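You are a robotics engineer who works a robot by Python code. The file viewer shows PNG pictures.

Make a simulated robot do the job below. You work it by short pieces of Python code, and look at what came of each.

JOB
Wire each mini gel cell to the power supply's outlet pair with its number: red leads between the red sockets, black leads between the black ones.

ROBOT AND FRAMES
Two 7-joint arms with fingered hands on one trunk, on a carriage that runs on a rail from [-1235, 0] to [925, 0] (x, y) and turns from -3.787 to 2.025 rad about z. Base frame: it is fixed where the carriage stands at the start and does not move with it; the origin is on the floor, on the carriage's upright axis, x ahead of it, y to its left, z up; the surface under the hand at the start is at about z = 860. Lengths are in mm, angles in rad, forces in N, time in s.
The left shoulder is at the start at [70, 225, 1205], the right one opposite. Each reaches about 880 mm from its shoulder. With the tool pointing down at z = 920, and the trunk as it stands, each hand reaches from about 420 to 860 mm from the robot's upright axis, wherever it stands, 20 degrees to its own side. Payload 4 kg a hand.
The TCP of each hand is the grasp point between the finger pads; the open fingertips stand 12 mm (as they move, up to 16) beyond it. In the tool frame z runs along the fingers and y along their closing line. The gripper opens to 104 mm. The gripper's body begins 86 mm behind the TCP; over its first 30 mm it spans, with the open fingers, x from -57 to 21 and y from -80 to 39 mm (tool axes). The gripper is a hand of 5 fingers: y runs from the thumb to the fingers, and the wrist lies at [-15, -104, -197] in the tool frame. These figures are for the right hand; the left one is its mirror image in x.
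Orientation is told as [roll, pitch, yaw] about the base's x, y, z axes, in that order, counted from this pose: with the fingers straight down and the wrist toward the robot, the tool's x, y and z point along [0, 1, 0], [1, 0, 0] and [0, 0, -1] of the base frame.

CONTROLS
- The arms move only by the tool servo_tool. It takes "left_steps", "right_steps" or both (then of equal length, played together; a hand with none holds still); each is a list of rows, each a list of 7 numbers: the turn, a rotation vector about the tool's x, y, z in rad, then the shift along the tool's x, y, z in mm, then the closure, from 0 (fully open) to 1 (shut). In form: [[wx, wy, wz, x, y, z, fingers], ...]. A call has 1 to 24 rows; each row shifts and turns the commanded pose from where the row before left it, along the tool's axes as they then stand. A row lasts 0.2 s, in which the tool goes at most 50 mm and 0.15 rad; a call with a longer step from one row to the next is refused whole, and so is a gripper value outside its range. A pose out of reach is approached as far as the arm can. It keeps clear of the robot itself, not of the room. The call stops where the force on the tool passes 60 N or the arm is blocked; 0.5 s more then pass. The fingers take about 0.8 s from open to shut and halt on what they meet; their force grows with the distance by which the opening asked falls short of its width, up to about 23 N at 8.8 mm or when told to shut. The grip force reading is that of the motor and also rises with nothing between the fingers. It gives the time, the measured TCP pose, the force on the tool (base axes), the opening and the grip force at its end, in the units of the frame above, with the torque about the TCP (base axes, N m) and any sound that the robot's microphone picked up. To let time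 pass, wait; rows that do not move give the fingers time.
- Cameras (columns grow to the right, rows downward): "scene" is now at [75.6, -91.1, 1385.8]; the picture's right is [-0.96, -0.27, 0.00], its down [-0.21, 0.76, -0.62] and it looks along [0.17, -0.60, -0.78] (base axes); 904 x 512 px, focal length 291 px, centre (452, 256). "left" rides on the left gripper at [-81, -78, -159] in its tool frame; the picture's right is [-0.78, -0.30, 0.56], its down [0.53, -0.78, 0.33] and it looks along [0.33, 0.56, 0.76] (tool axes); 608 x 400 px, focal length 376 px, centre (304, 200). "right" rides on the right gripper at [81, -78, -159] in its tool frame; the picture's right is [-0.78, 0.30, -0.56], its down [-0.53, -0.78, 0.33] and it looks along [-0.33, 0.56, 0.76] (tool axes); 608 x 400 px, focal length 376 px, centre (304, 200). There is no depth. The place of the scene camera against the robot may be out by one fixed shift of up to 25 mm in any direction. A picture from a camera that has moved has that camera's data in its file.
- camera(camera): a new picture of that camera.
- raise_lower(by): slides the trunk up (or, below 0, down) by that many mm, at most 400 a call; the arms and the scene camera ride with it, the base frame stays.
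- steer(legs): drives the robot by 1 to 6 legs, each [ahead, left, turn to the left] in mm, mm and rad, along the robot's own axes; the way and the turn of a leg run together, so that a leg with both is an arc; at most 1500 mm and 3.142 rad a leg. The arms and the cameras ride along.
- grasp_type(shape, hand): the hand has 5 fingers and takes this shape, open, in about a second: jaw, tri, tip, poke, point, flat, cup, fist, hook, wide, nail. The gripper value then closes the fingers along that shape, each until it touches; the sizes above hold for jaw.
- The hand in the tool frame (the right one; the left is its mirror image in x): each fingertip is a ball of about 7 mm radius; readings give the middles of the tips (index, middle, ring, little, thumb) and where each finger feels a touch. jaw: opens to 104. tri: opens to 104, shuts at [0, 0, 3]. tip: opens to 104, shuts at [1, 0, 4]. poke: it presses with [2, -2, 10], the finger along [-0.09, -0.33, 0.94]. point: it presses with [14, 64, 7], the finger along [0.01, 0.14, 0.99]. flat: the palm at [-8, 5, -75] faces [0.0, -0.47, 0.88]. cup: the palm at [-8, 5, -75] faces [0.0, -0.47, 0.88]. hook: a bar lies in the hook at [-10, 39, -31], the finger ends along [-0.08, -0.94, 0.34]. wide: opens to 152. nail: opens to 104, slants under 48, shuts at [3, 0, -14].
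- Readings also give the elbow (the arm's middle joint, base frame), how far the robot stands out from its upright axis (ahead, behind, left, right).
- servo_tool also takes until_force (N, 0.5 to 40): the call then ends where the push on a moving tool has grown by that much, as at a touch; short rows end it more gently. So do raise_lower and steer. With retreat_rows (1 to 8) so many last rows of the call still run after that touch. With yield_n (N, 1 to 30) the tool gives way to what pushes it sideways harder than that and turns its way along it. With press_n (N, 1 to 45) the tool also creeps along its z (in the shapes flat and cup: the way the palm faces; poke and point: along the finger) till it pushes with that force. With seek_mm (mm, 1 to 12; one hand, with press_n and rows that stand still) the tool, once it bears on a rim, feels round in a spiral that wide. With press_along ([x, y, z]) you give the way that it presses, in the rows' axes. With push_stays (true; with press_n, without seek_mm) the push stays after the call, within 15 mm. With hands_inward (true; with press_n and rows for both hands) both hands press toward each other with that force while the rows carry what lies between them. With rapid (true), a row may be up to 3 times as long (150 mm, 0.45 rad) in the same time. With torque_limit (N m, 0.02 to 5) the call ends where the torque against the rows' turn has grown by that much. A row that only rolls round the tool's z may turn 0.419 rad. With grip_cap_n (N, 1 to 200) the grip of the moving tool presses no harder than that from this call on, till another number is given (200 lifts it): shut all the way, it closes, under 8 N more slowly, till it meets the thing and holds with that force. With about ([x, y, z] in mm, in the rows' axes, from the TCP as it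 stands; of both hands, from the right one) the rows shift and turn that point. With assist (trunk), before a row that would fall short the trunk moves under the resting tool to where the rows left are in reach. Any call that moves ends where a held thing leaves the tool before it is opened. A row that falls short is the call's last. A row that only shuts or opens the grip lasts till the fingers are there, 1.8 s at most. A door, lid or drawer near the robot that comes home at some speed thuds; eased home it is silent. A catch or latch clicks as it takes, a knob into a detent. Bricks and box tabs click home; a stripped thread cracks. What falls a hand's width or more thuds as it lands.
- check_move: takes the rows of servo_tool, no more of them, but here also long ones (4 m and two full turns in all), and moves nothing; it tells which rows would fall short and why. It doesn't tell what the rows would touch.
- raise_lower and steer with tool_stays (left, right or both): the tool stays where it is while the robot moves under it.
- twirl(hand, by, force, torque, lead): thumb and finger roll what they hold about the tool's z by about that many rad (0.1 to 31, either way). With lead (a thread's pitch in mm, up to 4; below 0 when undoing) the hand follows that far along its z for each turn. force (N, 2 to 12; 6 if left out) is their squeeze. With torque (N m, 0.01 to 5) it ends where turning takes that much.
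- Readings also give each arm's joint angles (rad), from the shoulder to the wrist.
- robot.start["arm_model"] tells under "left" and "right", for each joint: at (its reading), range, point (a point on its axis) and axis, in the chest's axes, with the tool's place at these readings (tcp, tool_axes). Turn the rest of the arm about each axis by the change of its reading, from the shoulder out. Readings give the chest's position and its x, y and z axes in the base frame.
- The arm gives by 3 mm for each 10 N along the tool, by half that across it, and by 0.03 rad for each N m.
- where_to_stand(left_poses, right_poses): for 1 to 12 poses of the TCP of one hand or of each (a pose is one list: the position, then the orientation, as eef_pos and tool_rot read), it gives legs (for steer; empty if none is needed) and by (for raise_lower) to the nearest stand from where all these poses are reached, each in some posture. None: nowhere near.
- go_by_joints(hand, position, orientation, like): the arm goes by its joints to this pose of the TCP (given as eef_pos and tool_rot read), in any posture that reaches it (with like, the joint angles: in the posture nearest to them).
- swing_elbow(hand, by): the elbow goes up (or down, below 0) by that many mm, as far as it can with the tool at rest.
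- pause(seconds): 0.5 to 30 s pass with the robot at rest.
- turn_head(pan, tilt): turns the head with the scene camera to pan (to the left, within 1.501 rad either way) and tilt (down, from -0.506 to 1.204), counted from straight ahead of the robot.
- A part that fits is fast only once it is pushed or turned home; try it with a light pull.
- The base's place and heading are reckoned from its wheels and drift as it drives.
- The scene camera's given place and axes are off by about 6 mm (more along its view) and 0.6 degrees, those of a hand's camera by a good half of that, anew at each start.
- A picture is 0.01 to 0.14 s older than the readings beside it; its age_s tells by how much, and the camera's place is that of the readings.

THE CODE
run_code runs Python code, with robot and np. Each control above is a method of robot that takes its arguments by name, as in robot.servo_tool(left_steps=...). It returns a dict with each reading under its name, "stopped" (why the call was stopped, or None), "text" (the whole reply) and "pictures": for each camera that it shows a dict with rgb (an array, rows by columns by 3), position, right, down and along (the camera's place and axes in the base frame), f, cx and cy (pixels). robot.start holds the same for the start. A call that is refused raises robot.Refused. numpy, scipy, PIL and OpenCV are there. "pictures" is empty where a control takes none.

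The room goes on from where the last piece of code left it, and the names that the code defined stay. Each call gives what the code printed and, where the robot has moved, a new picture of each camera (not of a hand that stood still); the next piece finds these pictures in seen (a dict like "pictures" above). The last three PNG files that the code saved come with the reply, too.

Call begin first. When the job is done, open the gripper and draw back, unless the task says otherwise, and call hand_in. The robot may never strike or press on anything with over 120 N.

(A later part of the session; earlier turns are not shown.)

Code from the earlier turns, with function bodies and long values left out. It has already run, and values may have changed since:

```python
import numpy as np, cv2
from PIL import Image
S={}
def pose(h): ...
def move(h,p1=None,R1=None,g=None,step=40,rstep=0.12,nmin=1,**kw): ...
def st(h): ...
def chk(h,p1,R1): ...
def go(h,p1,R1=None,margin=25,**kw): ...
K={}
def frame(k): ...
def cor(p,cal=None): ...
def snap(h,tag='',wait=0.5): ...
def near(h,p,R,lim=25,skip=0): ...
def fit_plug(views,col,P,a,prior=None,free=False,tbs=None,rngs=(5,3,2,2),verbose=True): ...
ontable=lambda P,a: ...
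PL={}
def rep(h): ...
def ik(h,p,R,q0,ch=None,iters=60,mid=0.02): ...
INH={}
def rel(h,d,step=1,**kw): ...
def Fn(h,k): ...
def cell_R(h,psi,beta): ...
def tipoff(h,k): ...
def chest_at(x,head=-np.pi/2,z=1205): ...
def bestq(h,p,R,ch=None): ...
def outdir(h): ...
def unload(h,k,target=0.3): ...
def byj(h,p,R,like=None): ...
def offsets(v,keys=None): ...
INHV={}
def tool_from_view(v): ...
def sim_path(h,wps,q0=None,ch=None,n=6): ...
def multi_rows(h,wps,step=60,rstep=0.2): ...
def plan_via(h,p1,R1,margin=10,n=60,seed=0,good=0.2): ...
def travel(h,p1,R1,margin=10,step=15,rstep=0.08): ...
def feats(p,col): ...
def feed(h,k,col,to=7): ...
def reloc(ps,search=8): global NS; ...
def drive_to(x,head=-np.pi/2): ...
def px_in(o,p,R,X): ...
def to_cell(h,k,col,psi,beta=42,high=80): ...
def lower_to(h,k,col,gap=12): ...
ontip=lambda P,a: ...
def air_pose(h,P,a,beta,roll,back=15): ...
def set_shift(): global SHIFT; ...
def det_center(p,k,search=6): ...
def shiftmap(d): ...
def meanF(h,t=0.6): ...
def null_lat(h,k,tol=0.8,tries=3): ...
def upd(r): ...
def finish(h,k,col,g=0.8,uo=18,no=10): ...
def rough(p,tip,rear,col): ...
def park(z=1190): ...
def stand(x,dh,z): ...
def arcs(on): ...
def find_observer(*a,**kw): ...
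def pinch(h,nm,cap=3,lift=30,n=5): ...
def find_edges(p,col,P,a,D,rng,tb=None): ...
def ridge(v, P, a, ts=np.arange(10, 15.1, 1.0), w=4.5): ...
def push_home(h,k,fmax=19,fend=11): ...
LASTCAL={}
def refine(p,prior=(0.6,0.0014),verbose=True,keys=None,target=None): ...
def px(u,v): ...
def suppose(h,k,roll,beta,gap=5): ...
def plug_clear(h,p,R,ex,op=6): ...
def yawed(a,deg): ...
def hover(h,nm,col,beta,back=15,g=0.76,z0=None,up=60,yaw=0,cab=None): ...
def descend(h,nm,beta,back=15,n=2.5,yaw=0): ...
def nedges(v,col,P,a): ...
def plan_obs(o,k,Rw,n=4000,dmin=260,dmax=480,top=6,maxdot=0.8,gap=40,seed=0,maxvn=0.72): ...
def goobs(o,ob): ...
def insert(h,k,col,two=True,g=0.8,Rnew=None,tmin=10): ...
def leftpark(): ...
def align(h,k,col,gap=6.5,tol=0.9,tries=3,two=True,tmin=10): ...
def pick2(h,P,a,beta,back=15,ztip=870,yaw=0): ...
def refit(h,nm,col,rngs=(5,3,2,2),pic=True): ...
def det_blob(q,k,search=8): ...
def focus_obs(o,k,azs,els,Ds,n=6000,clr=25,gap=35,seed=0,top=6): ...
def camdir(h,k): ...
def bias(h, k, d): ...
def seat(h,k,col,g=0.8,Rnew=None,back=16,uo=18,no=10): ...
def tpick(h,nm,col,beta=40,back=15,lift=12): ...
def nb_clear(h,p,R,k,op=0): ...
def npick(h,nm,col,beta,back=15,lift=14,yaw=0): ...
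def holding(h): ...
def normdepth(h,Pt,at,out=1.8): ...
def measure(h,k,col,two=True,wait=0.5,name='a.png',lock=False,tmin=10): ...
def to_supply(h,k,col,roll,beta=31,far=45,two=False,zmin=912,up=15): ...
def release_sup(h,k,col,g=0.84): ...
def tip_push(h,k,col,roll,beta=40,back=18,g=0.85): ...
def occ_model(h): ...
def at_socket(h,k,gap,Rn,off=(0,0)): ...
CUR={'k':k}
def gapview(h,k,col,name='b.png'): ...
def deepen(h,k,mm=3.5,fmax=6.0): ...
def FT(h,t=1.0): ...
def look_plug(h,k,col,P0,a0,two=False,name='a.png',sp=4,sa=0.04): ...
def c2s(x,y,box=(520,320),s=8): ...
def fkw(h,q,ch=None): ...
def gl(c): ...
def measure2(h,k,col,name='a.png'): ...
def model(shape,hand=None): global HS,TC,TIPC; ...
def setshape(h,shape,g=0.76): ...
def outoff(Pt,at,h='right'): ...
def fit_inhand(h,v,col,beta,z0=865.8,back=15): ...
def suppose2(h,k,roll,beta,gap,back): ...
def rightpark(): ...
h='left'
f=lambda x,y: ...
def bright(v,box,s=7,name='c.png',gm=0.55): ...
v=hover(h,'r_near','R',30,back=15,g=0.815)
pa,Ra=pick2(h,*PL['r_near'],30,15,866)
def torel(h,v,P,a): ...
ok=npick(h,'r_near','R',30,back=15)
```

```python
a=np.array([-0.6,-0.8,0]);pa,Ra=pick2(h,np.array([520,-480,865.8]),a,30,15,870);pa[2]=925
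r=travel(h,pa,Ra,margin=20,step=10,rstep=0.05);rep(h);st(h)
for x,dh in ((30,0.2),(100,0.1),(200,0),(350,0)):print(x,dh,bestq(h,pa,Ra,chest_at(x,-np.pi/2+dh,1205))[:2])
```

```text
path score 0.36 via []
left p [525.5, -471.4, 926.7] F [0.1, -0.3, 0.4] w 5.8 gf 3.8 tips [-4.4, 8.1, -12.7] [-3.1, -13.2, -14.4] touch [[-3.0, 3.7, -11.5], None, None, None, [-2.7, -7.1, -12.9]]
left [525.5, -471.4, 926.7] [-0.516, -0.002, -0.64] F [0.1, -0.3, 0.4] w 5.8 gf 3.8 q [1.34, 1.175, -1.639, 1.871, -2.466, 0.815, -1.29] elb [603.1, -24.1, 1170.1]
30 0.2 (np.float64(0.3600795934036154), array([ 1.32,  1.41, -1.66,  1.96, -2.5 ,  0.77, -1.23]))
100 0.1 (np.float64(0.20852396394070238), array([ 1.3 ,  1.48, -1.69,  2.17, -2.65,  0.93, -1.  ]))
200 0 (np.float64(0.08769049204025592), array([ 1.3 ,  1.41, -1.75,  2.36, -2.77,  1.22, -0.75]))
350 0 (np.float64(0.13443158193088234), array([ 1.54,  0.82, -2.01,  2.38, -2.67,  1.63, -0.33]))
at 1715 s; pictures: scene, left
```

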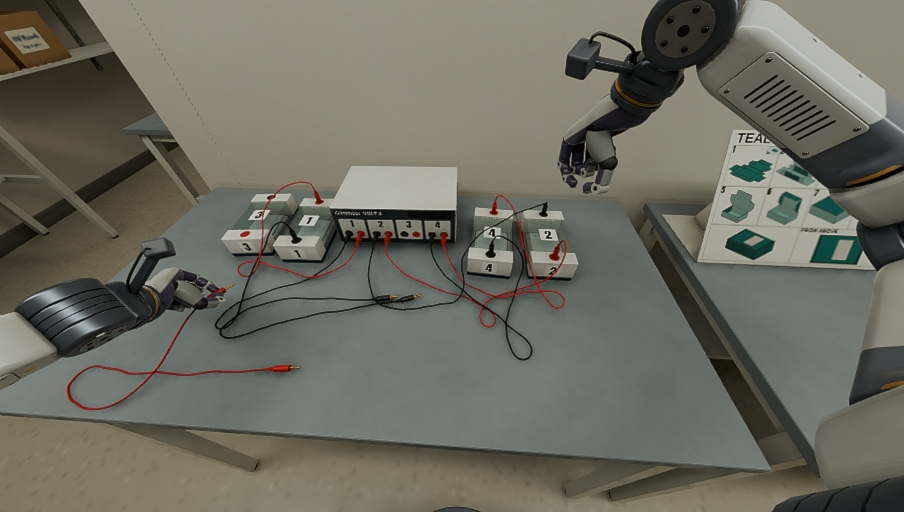

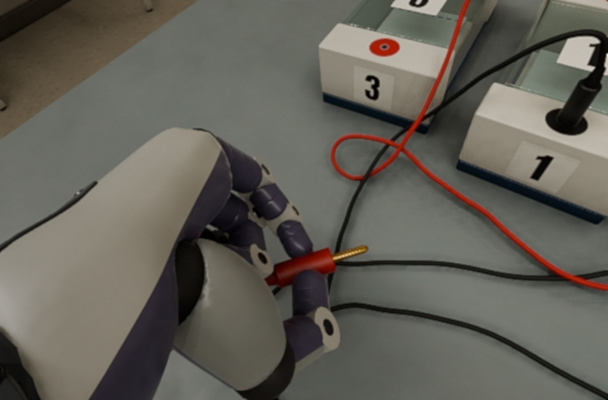

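```python
k='C3R';CUR.clear();CUR['k']=k
chB=chest_at(330,-np.pi/2,1130);pe,Re=at_socket(h,k,60,cell_R(h,112,31));qb=bestq(h,pe,Re,chB)[1]
qa=bestq(h,*pose(h),chest_at(330,-np.pi/2,1130))[1];print(qa,qb)
stands=[(30,0.35,1205),(30,0.35,1130),(130,0.35,1130),(230,0.35,1130),(330,0.35,1130),(330,0.17,1130),(330,0,1130)]
for t,pp in ((0,(540,-530,950)),(0.25,(560,-540,970)),(0.5,(580,-540,990)),(0.5,(540,-540,990)),(0.75,(560,-540,1000))):
    Rt=fkw(h,qa+(qb-qa)*t,chB)[1];q=np.array(S[h+'_joint angles']);out=[]
    w,cl,q=sim_path(h,[pose(h),(np.array(pp,float),Rt)],n=8)
    for x,dh,z in stands:
        q,err,mar,pts=ik(h,pp,Rt,q,chest_at(x,-np.pi/2+dh,z),iters=40,mid=0.01);out.append((round(float(mar),2) if err<0.005 else -1,round(float(q[5]),1)))
    print(t,pp,Rt@INH[h][1],round(w,2),out)
```

```text
[ 1.71  0.95 -1.89  2.46 -2.44  1.64 -0.47] [ 1.25  1.04 -1.14  1.45 -0.82  0.89  0.88]
0 (540, -530, 950) [-0.62 -0.79 -0.  ] 0.42 [(0.53, 0.9), (0.67, 1.0), (0.53, 1.2), (0.46, 1.4), (0.46, 1.5), (0.37, 1.5), (0.23, 1.6)]
0.25 (560, -540, 970) [-0.16 -0.99 -0.02] 0.51 [(0.84, 1.2), (0.7, 1.3), (0.66, 1.3), (0.61, 1.4), (0.57, 1.4), (0.55, 1.5), (0.43, 1.5)]
0.5 (580, -540, 990) [ 0.33 -0.89 -0.32] 0.53 [(0.54, 1.5), (0.42, 1.6), (0.51, 1.5), (0.58, 1.4), (0.64, 1.4), (0.64, 1.4), (0.59, 1.4)]
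0.5 (540, -540, 990) [ 0.33 -0.89 -0.32] 0.56 [(0.57, 1.4), (0.45, 1.6), (0.53, 1.5), (0.6, 1.4), (0.66, 1.4), (0.65, 1.4), (0.57, 1.4)]
0.75 (560, -540, 1000) [ 0.45 -0.46 -0.77] 0.38 [(0.39, 1.6), (0.29, 1.7), (0.53, 1.5), (0.71, 1.3), (0.87, 1.1), (0.75, 1.1), (0.61, 1.1)]
at 1715 s; pictures: none, as the robot has not moved
```

```python
Rt=fkw(h,qa+(qb-qa)*0.25,chB)[1]
arcs(True)
try:r=go(h,[560,-535,950],Rt,margin=20,step=10,rstep=0.05)
finally:arcs(False)
rep(h)
def stand_stay(x,dh,z,stay):
    dz=z-S['chest position'][2]
    if abs(dz)>15:
        r=upd(robot.raise_lower(by=float(dz),tool_stays='both'));print('trunk',r['stopped'],S['chest position'])
    x0,y0,h0=S['robot x, y, heading'];dx=x-x0;head=-np.pi/2+dh;legs=[]
    if abs(dx)>3:legs.append([float(dx*np.cos(h0)),float(-dx*np.sin(h0)),0.])
    if abs(head-h0)>0.02:legs.append([0.,0.,float(head-h0)])
    r=upd(robot.steer(legs=legs,tool_stays=stay));print('drive',r['stopped'],S['robot x, y, heading']);upd(robot.pause(seconds=1))
    upd(robot.turn_head(pan=float(-dh*0.8),tilt=0.8))
if r is not None and holding(h):
    stand_stay(350,0,1130,'left');LASTCAL.clear();rep(h);st(h);st('right')
```

```text
left p [557.8, -534.6, 948.9] F [0.9, -0.4, 0.1] w 5.5 gf 4.2 tips [-3.6, 9.2, -14.0] [-2.0, -12.5, -15.7] touch [[-3.2, 4.8, -11.9], None, None, None, [-3.7, -7.1, -11.9]]
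trunk None [30.3, 0.7, 1129.8]
drive None [352.3, -1.3, -1.575]
left p [556.8, -534.7, 948.4] F [-0.3, -0.8, 0.1] w 5.8 gf 3.6 tips [-2.8, 10.1, -13.9] [-3.0, -13.3, -15.9] touch [[-3.0, 4.1, -12.9], None, None, None, [-1.8, -7.2, -12.9]]
left [556.8, -534.7, 948.4] [-0.482, 0.544, -0.131] F [-0.3, -0.8, 0.1] w 5.8 gf 3.6 q [1.569, 0.981, -1.545, 2.11, -1.963, 1.517, -0.29] elb [850.0, -280.4, 1139.0]
right [20.3, -472.0, 1130.2] [-0.003, 0.303, -1.575] F [0.1, -0.7, -0.7] w 21.9 gf 0.0 q [1.637, 1.096, -0.981, 1.827, 1.529, -1.934, 0.686] elb [-167.3, -237.1, 1159.6]
at 1732 s; pictures: scene, right, left
```

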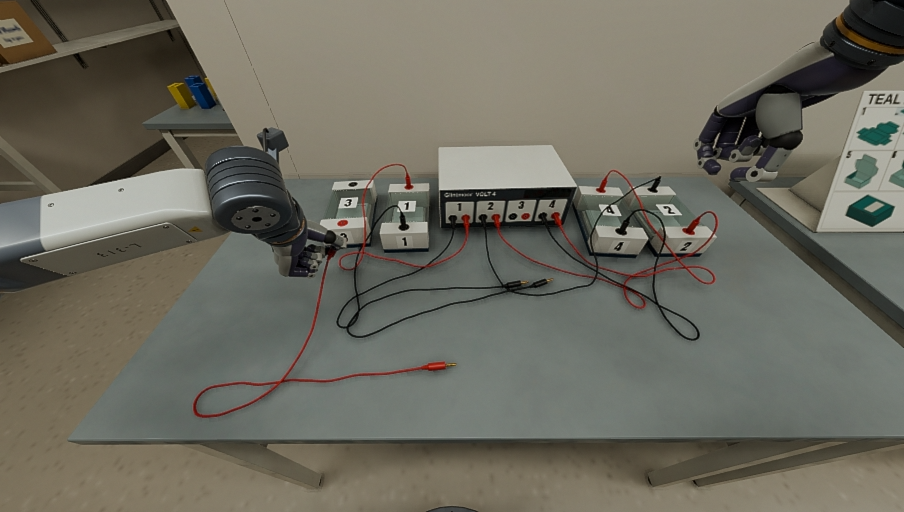

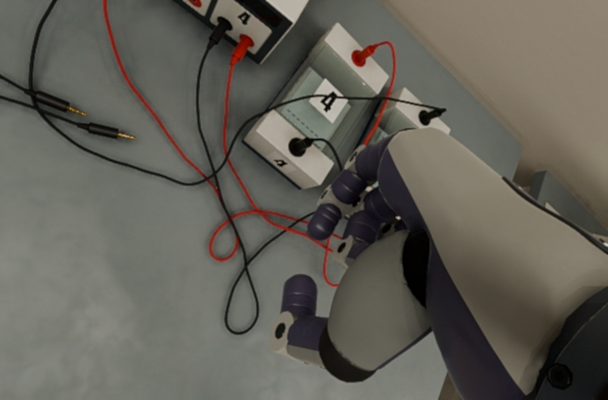

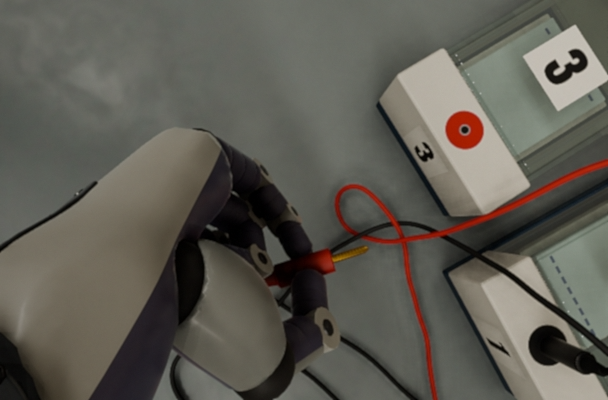

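```python
v1=snap(h);v2=snap('right',wait=0);print(offsets(cor(v1)),offsets(cor(v2)));reloc([v1,v2]);print(K['C3R'])
pe,Re=at_socket(h,k,40,cell_R(h,125,31))
qa=np.array(S[h+'_joint angles']);qb=bestq(h,pe,Re)[1];print(qa,qb)
route=[pose(h)[0],[570,-550,985],[580,-590,1000],[585,-630,1000],pe]
wps=[(np.array(route[i],float),fkw(h,qa+(qb-qa)*t)[1]) for i,t in enumerate((0,0.3,0.6,0.9,1))];wps[0]=pose(h);wps[-1]=(pe,Re)
arcs(True)
for p_,R_ in wps:print(p_,R_@INH[h][1],near(h,p_,R_,lim=40))
print(sim_path(h,wps,n=3));arcs(False)
t=robot.check_move(left_steps=multi_rows(h,wps,80,0.25))['text'];print(t[:60])
if t.startswith('every'):
    for p_,R_ in wps[1:]:
        r=move(h,p_,R_,step=10,rstep=0.05)
        if r['stopped'] or not holding(h):break
    rep(h);st(h);measure(h,k,'R',two=False)
```

```text
{'C3R': [-0.7, -0.5]} {}
reloc 1 [-0.75 -0.5  -0.04] rms 0.0
reloc 1 [-0. -0. -0.] rms 0.0
[ 588.07 -655.99  919.79]
[ 1.57  0.98 -1.54  2.11 -1.96  1.52 -0.29] [ 1.24  0.93 -1.16  1.28 -0.71  1.11  0.65]
[ 556.8 -534.7  948.4] [-0.17 -0.99 -0.02] {}
[ 570. -550.  985.] [ 0.22 -0.93 -0.31] {}
[ 580. -590. 1000.] [ 0.38 -0.6  -0.7 ] {}
[ 585. -630. 1000.] [ 0.16 -0.14 -0.98] {}
[ 580.44 -665.03  987.45] [ 0. -0. -1.] {}
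(np.float64(0.47750690902516313), 64, array([ 1.31,  0.94, -1.27,  1.28, -0.64,  1.08,  0.61]))
every row is in reach
left fingertips at the last pose, as n
left p [580.4, -664.3, 988.4] F [0.0, 0.3, -0.5] w 5.7 gf 4.1 tips [-3.3, 9.4, -12.5] [-3.0, -13.3, -15.9] touch [[-2.7, 3.8, -11.6], None, None, None, [-3.6, -6.4, -11.8]]
left [580.4, -664.3, 988.4] [1.056, -0.022, 2.526] F [0.0, 0.3, -0.5] w 5.7 gf 4.1 q [1.272, 0.93, -1.197, 1.272, -0.686, 1.108, 0.641] elb [843.0, -281.2, 1077.8]
plug [ 589.31 -657.9   977.83] [ 0.01 -0.   -1.  ] edges 23 / 45 med 0.29 px 
in hand [-13.88  -2.61  -5.77] [-0.87 -0.03  0.49] | tip off [ 1.57 -1.9 ] gap 40.1 tilt deg [ 0.59 -0.23]
at 1745 s; pictures: scene, left, a.png
```

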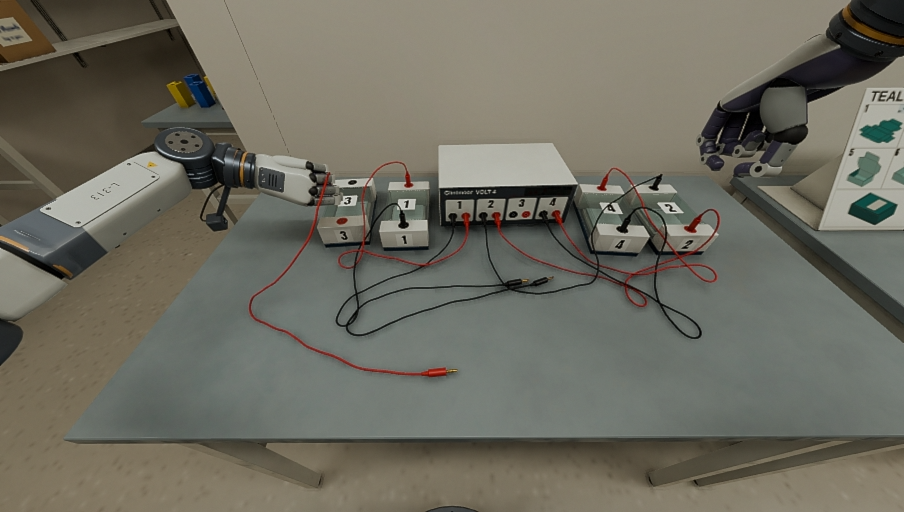

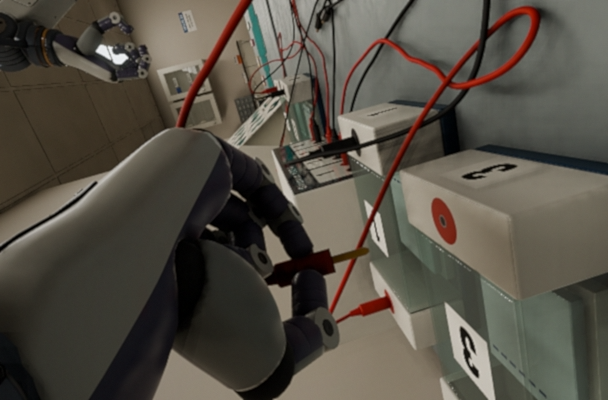

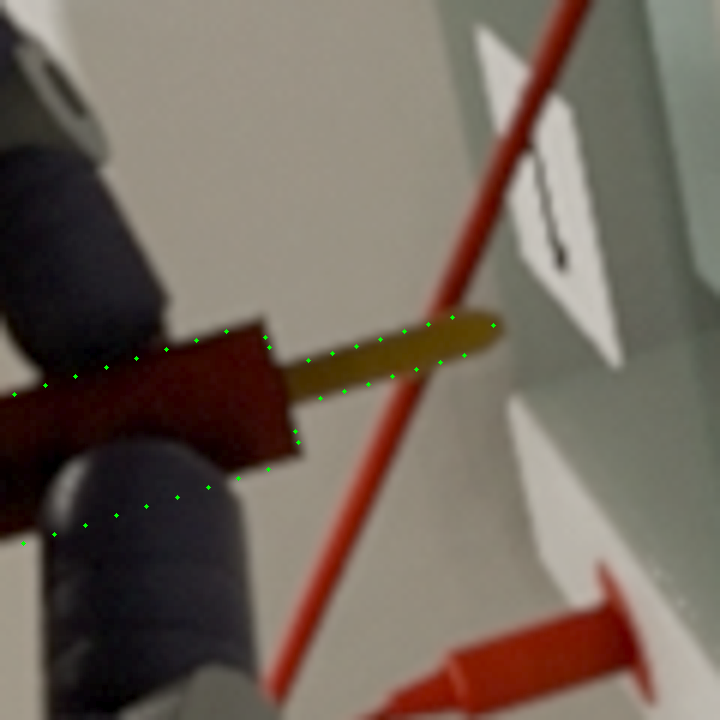

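```python
obs=plan_obs('right',k,pose(h)[1],maxdot=.7)
```

```text
[4000 1783 1676    0    0 1977]
0 283 [ 489.66 -605.66 1050.76] [-1.24 -0.24 -0.18] v [ 0.48 -0.83 -0.28] vis 14.9 [121. 104.] [ 1.53  0.19 -1.63  1.82  0.04 -1.1   0.4 ] 0.59 every row is in reach (47, 'other')
1 298 [ 482.06 -641.01 1064.7 ] [-1.14 -0.21  0.03] v [ 0.65 -0.66 -0.39] vis 11.5 [112.  99.] [ 1.47  0.3  -1.43  1.71  0.4  -0.7  -0.02] 0.7 every row is in reach (57, 'other')
2 300 [ 497.33 -635.07 1055.71] [-0.62 -0.61 -0.32] v [ 0.5  -0.7  -0.51] vis 4.5 [ 87. 230.] [ 1.36  0.27 -1.31  1.68  0.39 -0.73  0.49] 0.67 every row is in reach (55, 'other')
3 302 [ 443.97 -659.26 1043.8 ] [-0.65 -0.46 -0.42] v [ 0.59 -0.63 -0.5 ] vis 6.9 [ 81. 102.] [ 1.4   0.33 -1.33  1.67  0.49 -0.85  0.37] 0.73 every row is in reach (80, 'plugC1B')
4 306 [ 508.41 -585.65 1071.16] [-1.3  -0.18  0.12] v [ 0.56 -0.77 -0.31] vis 14.0 [ 86. 161.] [ 1.49  0.28 -1.53  1.87  0.12 -0.79  0.15] 0.64 every row is in reach (59, 'other')
5 308 [ 491.69 -665.52 1050.68] [-0.67 -0.42 -0.07] v [ 0.64 -0.54 -0.54] vis 6.5 [110. 178.] [ 1.44  0.26 -1.31  1.45  1.06 -0.58 -0.28] 0.66 every row is in reach (56, 'other')
at 1748 s; pictures: scene
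```

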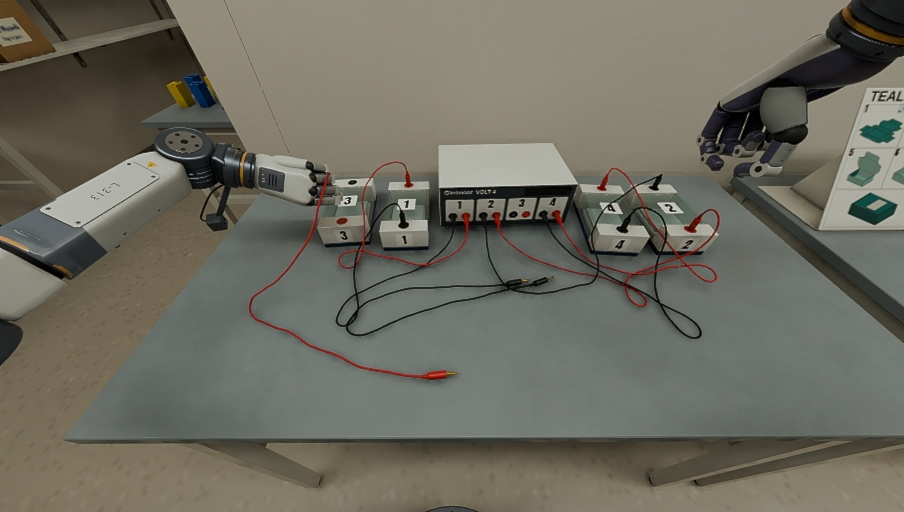

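```python
r=goobs('right',obs[1])
pe,Re=at_socket(h,k,12,pose(h)[1]);print(near(h,pe,Re,lim=40,skip=2))
r=go(h,pe,Re,margin=0,step=6);rep(h)
measure(h,k,'R',two=True,lock=True);st(h)
```

```text
right [483.9, -640.2, 1065.7] [-1.138, -0.206, 0.034] F [0.0, -0.3, -0.3] w 21.9 gf 0.1 q [1.497, 0.302, -1.456, 1.716, 0.394, -0.702, 0.014] elb [44.3, -398.8, 1108.1]
{'c3': (38, 7)}
left p [578.7, -664.3, 959.8] F [0.0, -0.2, -0.3] w 5.6 gf 4.4 tips [-3.3, 9.4, -12.5] [-3.0, -13.3, -15.9] touch [[-2.4, 4.0, -10.8], None, None, None, [-3.3, -6.7, -12.2]]
plug [ 589.3  -657.22  950.52] [ 0.01 -0.   -1.  ] edges 20 / 45 med 0.06 px 
view 336 ['C3B', 'C3R'] d [ 2.08 -0.53 -0.34 -4.25 -0.78  1.34] 0.26
  observer: shift px -0.98 sd 0.1 contrast 35 gain -1.41 -> depth 0.7
  observer NOT used
in hand [-13.82  -3.86  -5.8 ] [-0.87 -0.05  0.49] | tip off [ 1.86 -1.05] gap 12.8 tilt deg [ 0.76 -0.17]
left [578.8, -664.2, 959.7] [1.055, -0.035, 2.526] F [-0.7, 0.3, 0.6] w 5.6 gf 4.2 q [1.227, 0.923, -1.196, 1.264, -0.675, 1.094, 0.604] elb [840.1, -279.3, 1059.9]
at 1757 s; pictures: scene, right, left, a.png
```

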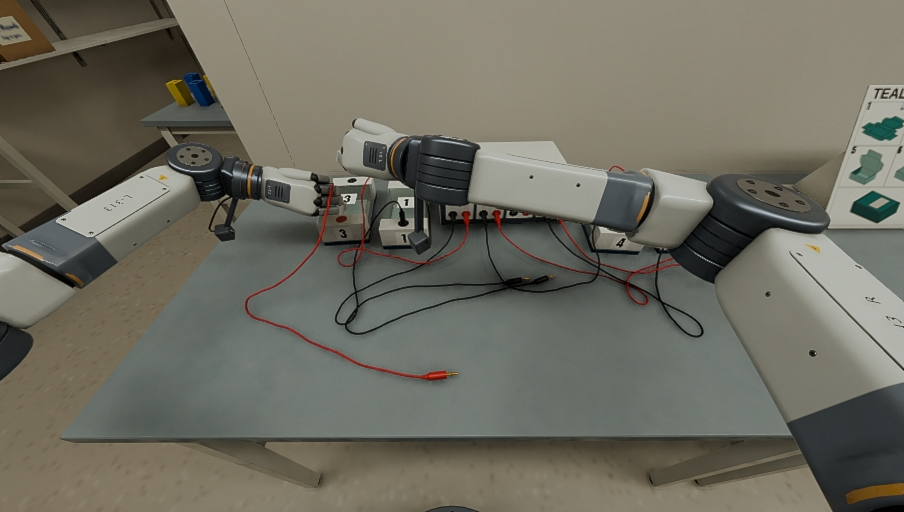

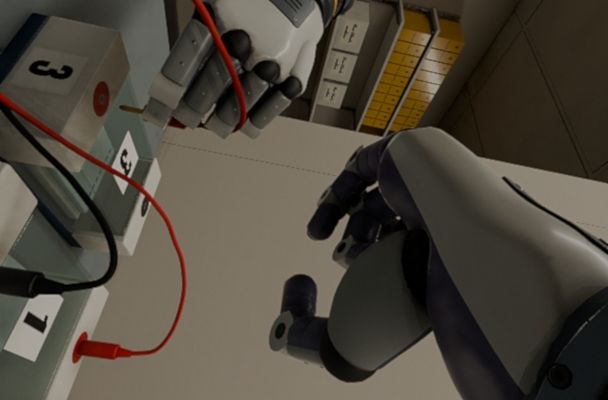

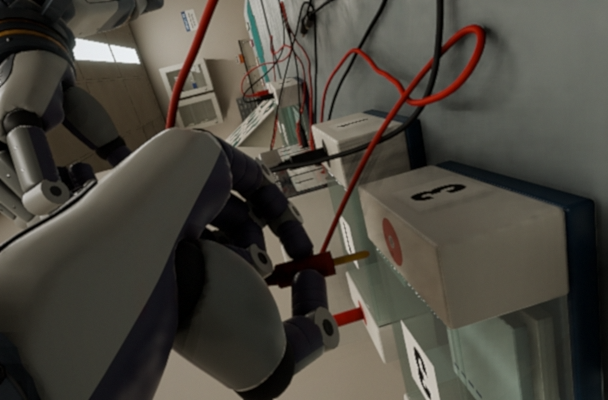

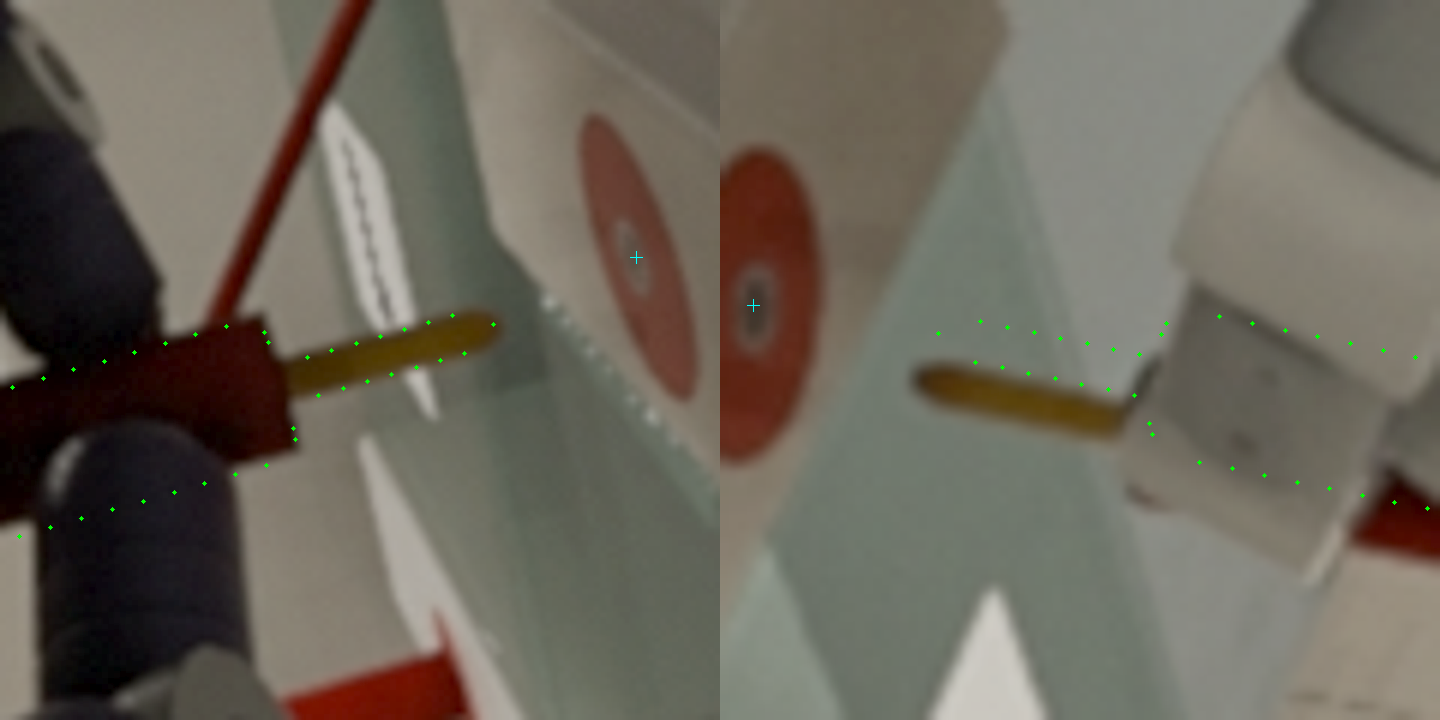

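```python
bias(h,k,-3.6)
measure2(h,k,'R')
```

```text
view 338 ['C3B', 'C3R'] d [ 2.03 -0.48 -0.34 -3.93 -0.54  1.16] 0.24
plug [ 585.91 -659.15  950.15] [ 0.06  0.   -1.  ] edges 40 / 88 med 0.21 px 
in hand [-12.36  -1.93  -2.04] [-0.88 -0.09  0.46] out 6.3 | tip off [-1.   -3.13] gap 12.4 tilt deg [3.69 0.08]
at 1757 s; pictures: scene, a.png
```

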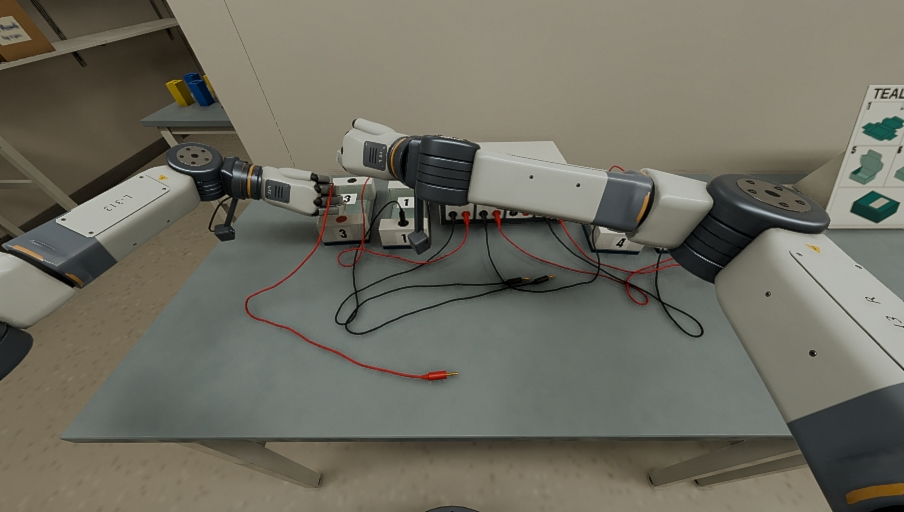

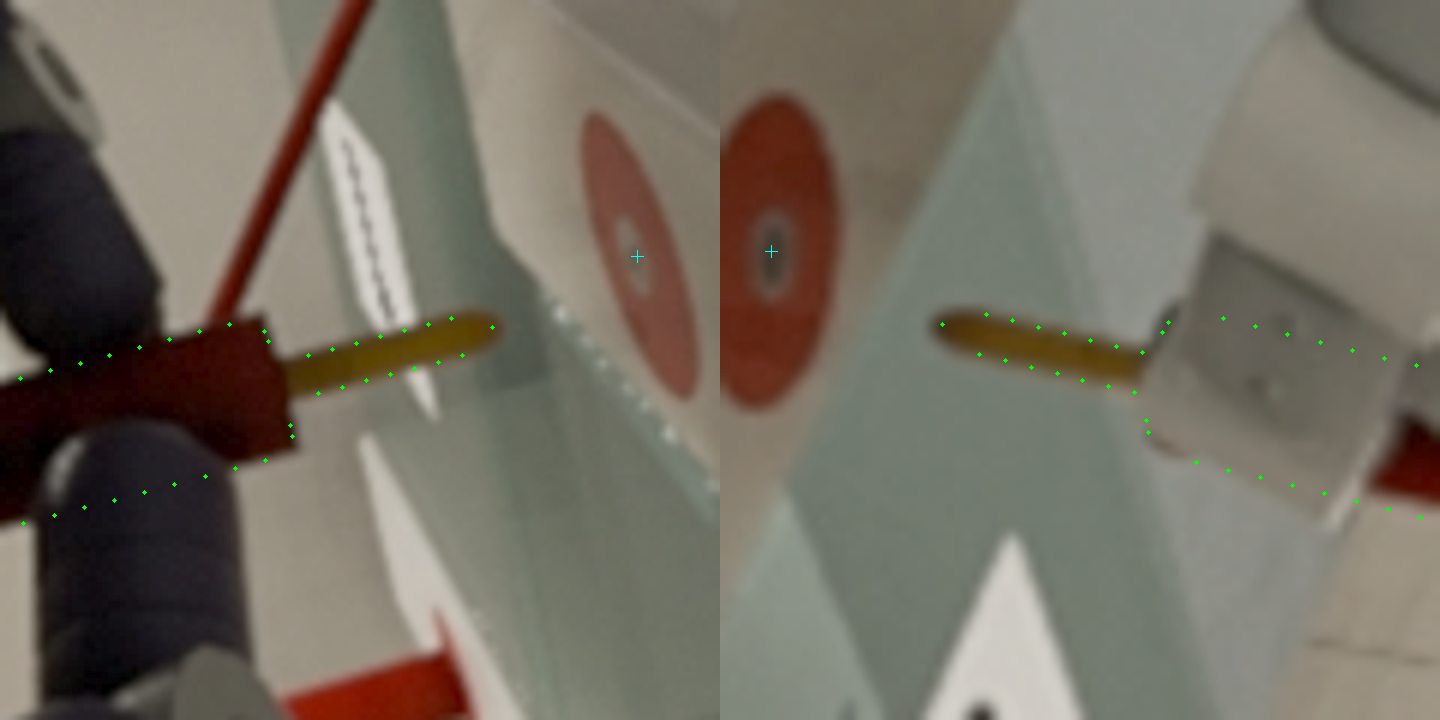

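```python
d=camdir(h,k)*3.2
for kk in ('C3R','C3B'):K[kk]=K[kk]+d
KSHIFT=d.copy();LASTCAL.clear()
bias(h,k,3.2)
def align2(h,k,col,gap=6.5,tol=0.7,tries=3):
    for i in range(tries):
        off,g,tilt=tipoff(h,k);e1,e2,n=frame(k)
        if np.linalg.norm(off)<tol and g<gap+1.5 and tilt<6:return True
        rel(h,-e1*off[0]-e2*off[1]-n*max(0,g-gap),step=1.5)
        measure2(h,k,col)
    off,g,tilt=tipoff(h,k)
    return np.linalg.norm(off)<1.6*tol and tilt<6
measure2(h,k,'R')
print(align2(h,k,'R',gap=8))
```

```text
view 340 ['C3B', 'C3R'] d [ 2.98 -2.72 -0.61 -2.32 -1.18  2.31] 0.38
plug [ 588.7  -657.45  949.7 ] [ 0.05 -0.01 -1.  ] edges 40 / 88 med 0.22 px 
in hand [-13.46  -3.11  -4.74] [-0.88 -0.08  0.48] out 3.1 | tip off [-1.2  -3.31] gap 11.9 tilt deg [ 3.   -0.76]
view 342 ['C3B', 'C3R'] d [ 2.94 -2.67 -0.54 -1.72 -0.71  2.03] 0.29
plug [ 591.17 -654.1   944.81] [ 0.04 -0.01 -1.  ] edges 31 / 88 med 0.19 px 
in hand [-13.43  -3.31  -4.96] [-0.88 -0.07  0.48] out 2.9 | tip off [1.03 0.18] gap 7.0 tilt deg [ 2.21 -0.34]
view 344 ['C3B', 'C3R'] d [ 2.97 -2.7  -0.53 -1.6  -0.62  1.99] 0.27
plug [ 590.24 -653.75  945.16] [-0.02 -0.05 -1.  ] edges 34 / 88 med 0.22 px 
in hand [-13.66  -3.82  -6.37] [-0.84 -0.04  0.54] out 0.6 | tip off [-0.99 -0.21] gap 7.4 tilt deg [-1.26 -2.7 ]
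view 346 ['C3B', 'C3R'] d [ 2.87 -2.7  -0.56 -1.73 -0.72  2.02] 0.29
plug [ 590.6  -653.68  945.29] [-0.05 -0.06 -1.  ] edges 34 / 88 med 0.23 px 
in hand [-13.63  -3.96  -6.64] [-0.83 -0.03  0.56] out 0.1 | tip off [-1.16 -0.34] gap 7.5 tilt deg [-2.96 -3.33]
False
at 1761 s; pictures: scene, left, a.png
```

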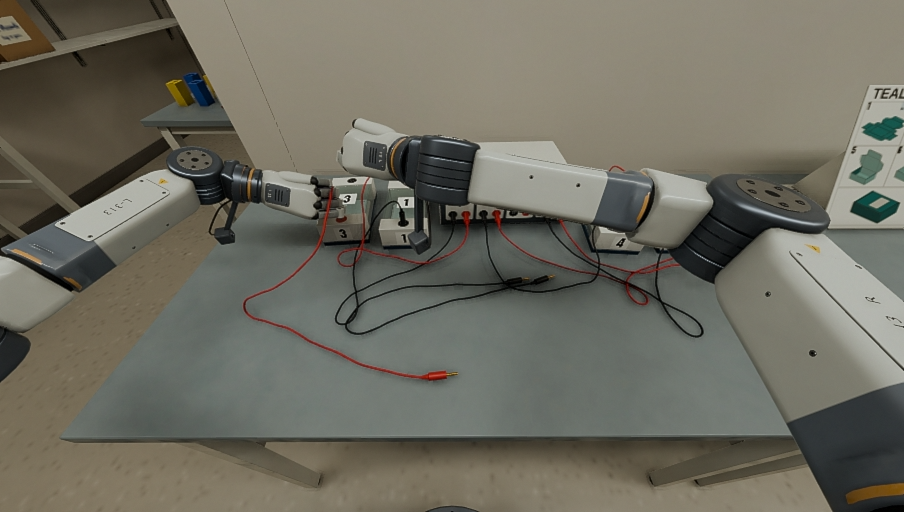

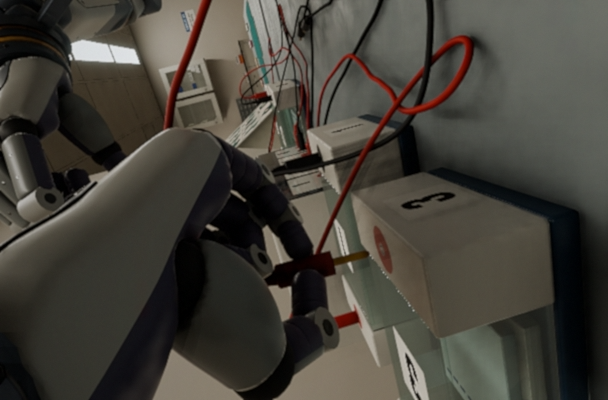

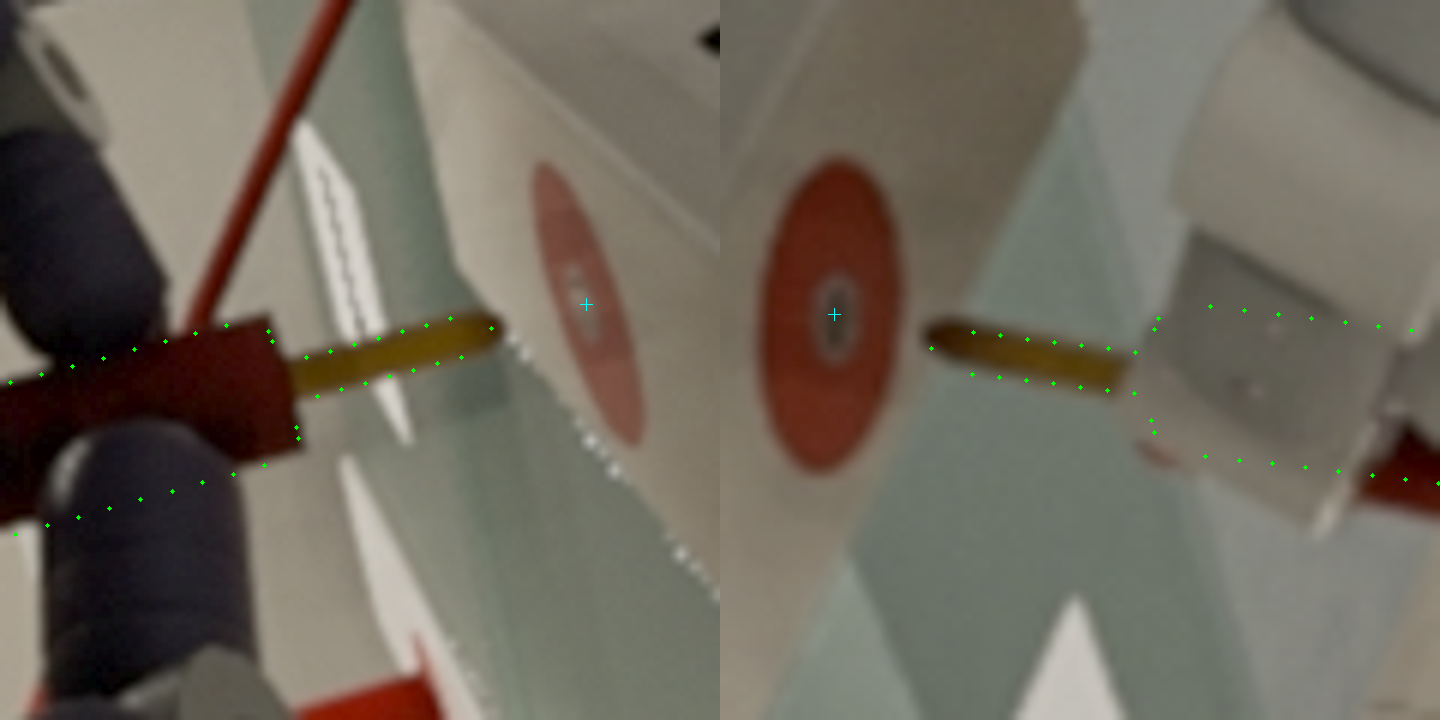

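```python
p,R=pose(h);at=np.array([-0.876,-0.07,0.482]);at/=np.linalg.norm(at);a=R@at
tip=K[k]+[-0.2,0.2,7.4];INH[h]=(R.T@(tip-18*a-p),at);print(tipoff(h,k),outoff(*INH[h]))
gap=feed(h,k,'R');rep(h);print(gap)
w=snap('right',wait=0);bright(w,(70,60,190,160),s=7)
```

```text
(array([-0.2,  0.2]), np.float64(7.399999999999977), np.float64(2.1288835634561325)) 2.6589199386123648
  by pose: tip off [0.1 1.5] depth 4.5 Fn 2.1
shoulder gap 12.9 tilt deg [ 2.36 -1.11] score 19
left p [580.1, -660.6, 938.8] F [1.6, 1.0, 3.3] w 4.7 gf 9.3 tips [-3.3, 9.4, -12.5] [-2.3, -12.4, -15.4] touch [[-0.1, 3.7, -9.4], None, None, None, [-1.9, -7.5, -10.0]]
  by pose: tip off [ 0.58 -1.89] depth 9.0 Fn 3.3
left p [580.1, -660.6, 938.8] F [1.6, 1.0, 3.3] w 4.7 gf 9.3 tips [-3.3, 9.4, -12.5] [-2.3, -12.4, -15.4] touch [[-0.1, 3.7, -9.4], None, None, None, [-1.9, -7.5, -10.0]]
12.897883829062835
at 1767 s; pictures: scene, left, b.png, c.png
```

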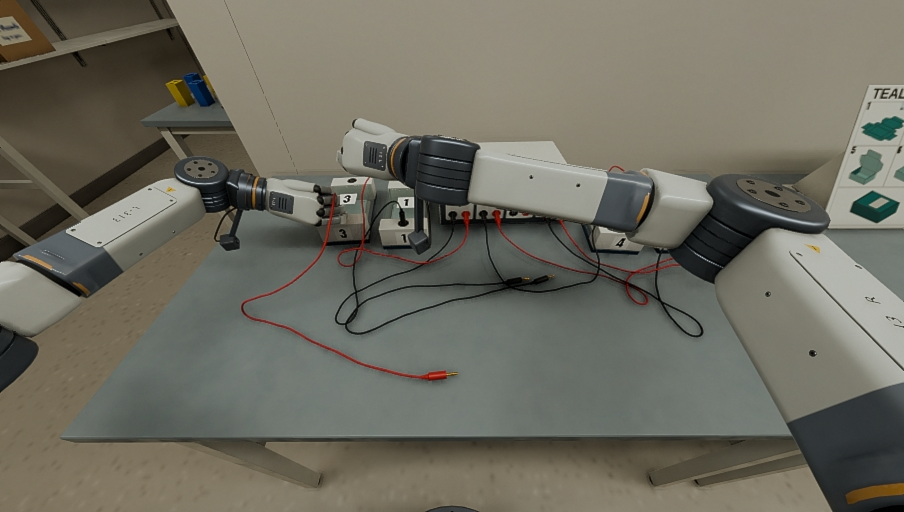

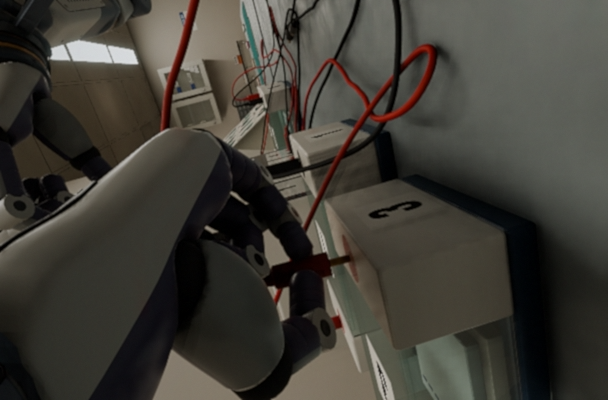

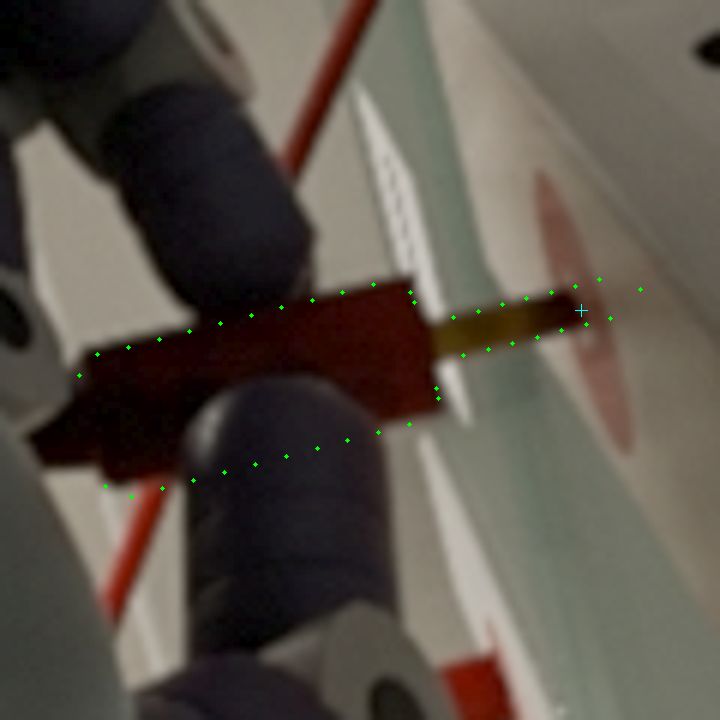

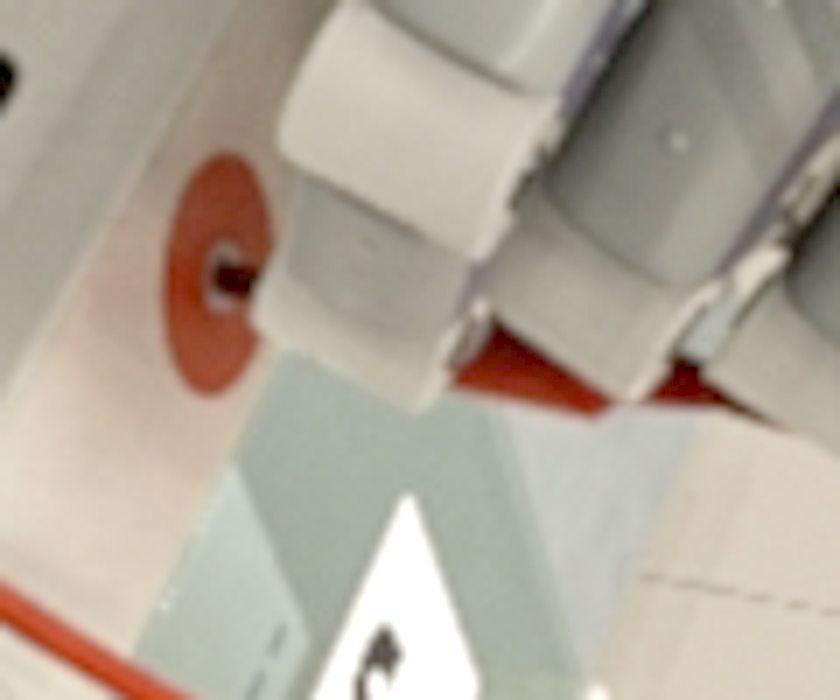

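```python
ok=seat(h,k,'R',g=0.8,uo=14,no=6);print(ok)
w=snap('right',wait=0);Image.fromarray(w['rgb']).resize((1216,800),Image.BICUBIC).save('c.png')
```

```text
left p [578.8, -661.1, 937.8] F [1.3, -0.3, -1.2] w 21.2 gf 0.1 tips [-2.8, 18.3, -13.9] [-1.5, -18.0, -14.6] touch None
(no landmarks in left view, last correction kept)
shoulder gap 10.3 tilt deg [0.04 0.04] score 20
centre err [-1.62  0.07  0.15]
left p [584.5, -666.6, 941.2] F [-0.8, -0.3, 0.7] w 11.9 gf 3.7 tips [-2.9, 13.2, -13.9] [-2.8, -10.1, -14.8] touch [[-2.0, 7.6, -12.5], None, None, None, [-1.1, -2.7, -13.2]]
left p [583.3, -666.6, 941.3] F [-1.7, -0.3, 1.0] w 9.3 gf 15.2 tips [-4.4, 11.7, -14.8] [-3.3, -8.9, -15.2] touch [[-5.8, 8.0, -12.0], None, None, None, [-2.9, -4.0, -12.7]]
   gap 8.8 F 1.2 lat [-2.3   0.43] gf 20.7 snap False
   gap 6.9 F 1.9 lat [-0.13 -0.23] gf 23.3 snap False
   gap 6.3 F 5.3 lat [0.6  0.36] gf 22.8 snap False
   gap 5.0 F 7.0 lat [0.1  0.11] gf 23.0 snap False
   gap 4.6 F 8.6 lat [ 0.1  -0.03] gf 22.4 snap False
   gap 2.9 F 8.8 lat [-0.16  0.46] gf 22.7 snap False
   gap 2.5 F 10.2 lat [0.74 0.37] gf 23.0 snap False
SOUND heard: snap
    ['heard: snap']
   gap -0.2 F 8.4 lat [0.87 0.6 ] gf 23.0 snap True
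   gap -1.4 F 9.6 lat [0.95 0.25] gf 23.0 snap True
   gap -1.5 F 11.4 lat [ 0.66 -1.35] gf 22.7 snap True
snapped True (np.float64(0.91), 6, np.float64(1.094)) {'c3': (7, 7)}
unload [(11.2, 9.8), (8.3, 9.8), (3.5, 10.0), (2.2, 10.0), (2.7, 10.0), (2.7, 10.0)]
(no landmarks in left view, last correction kept)
True
at 1801 s; pictures: scene, left, b.png, f.png, c.png
```

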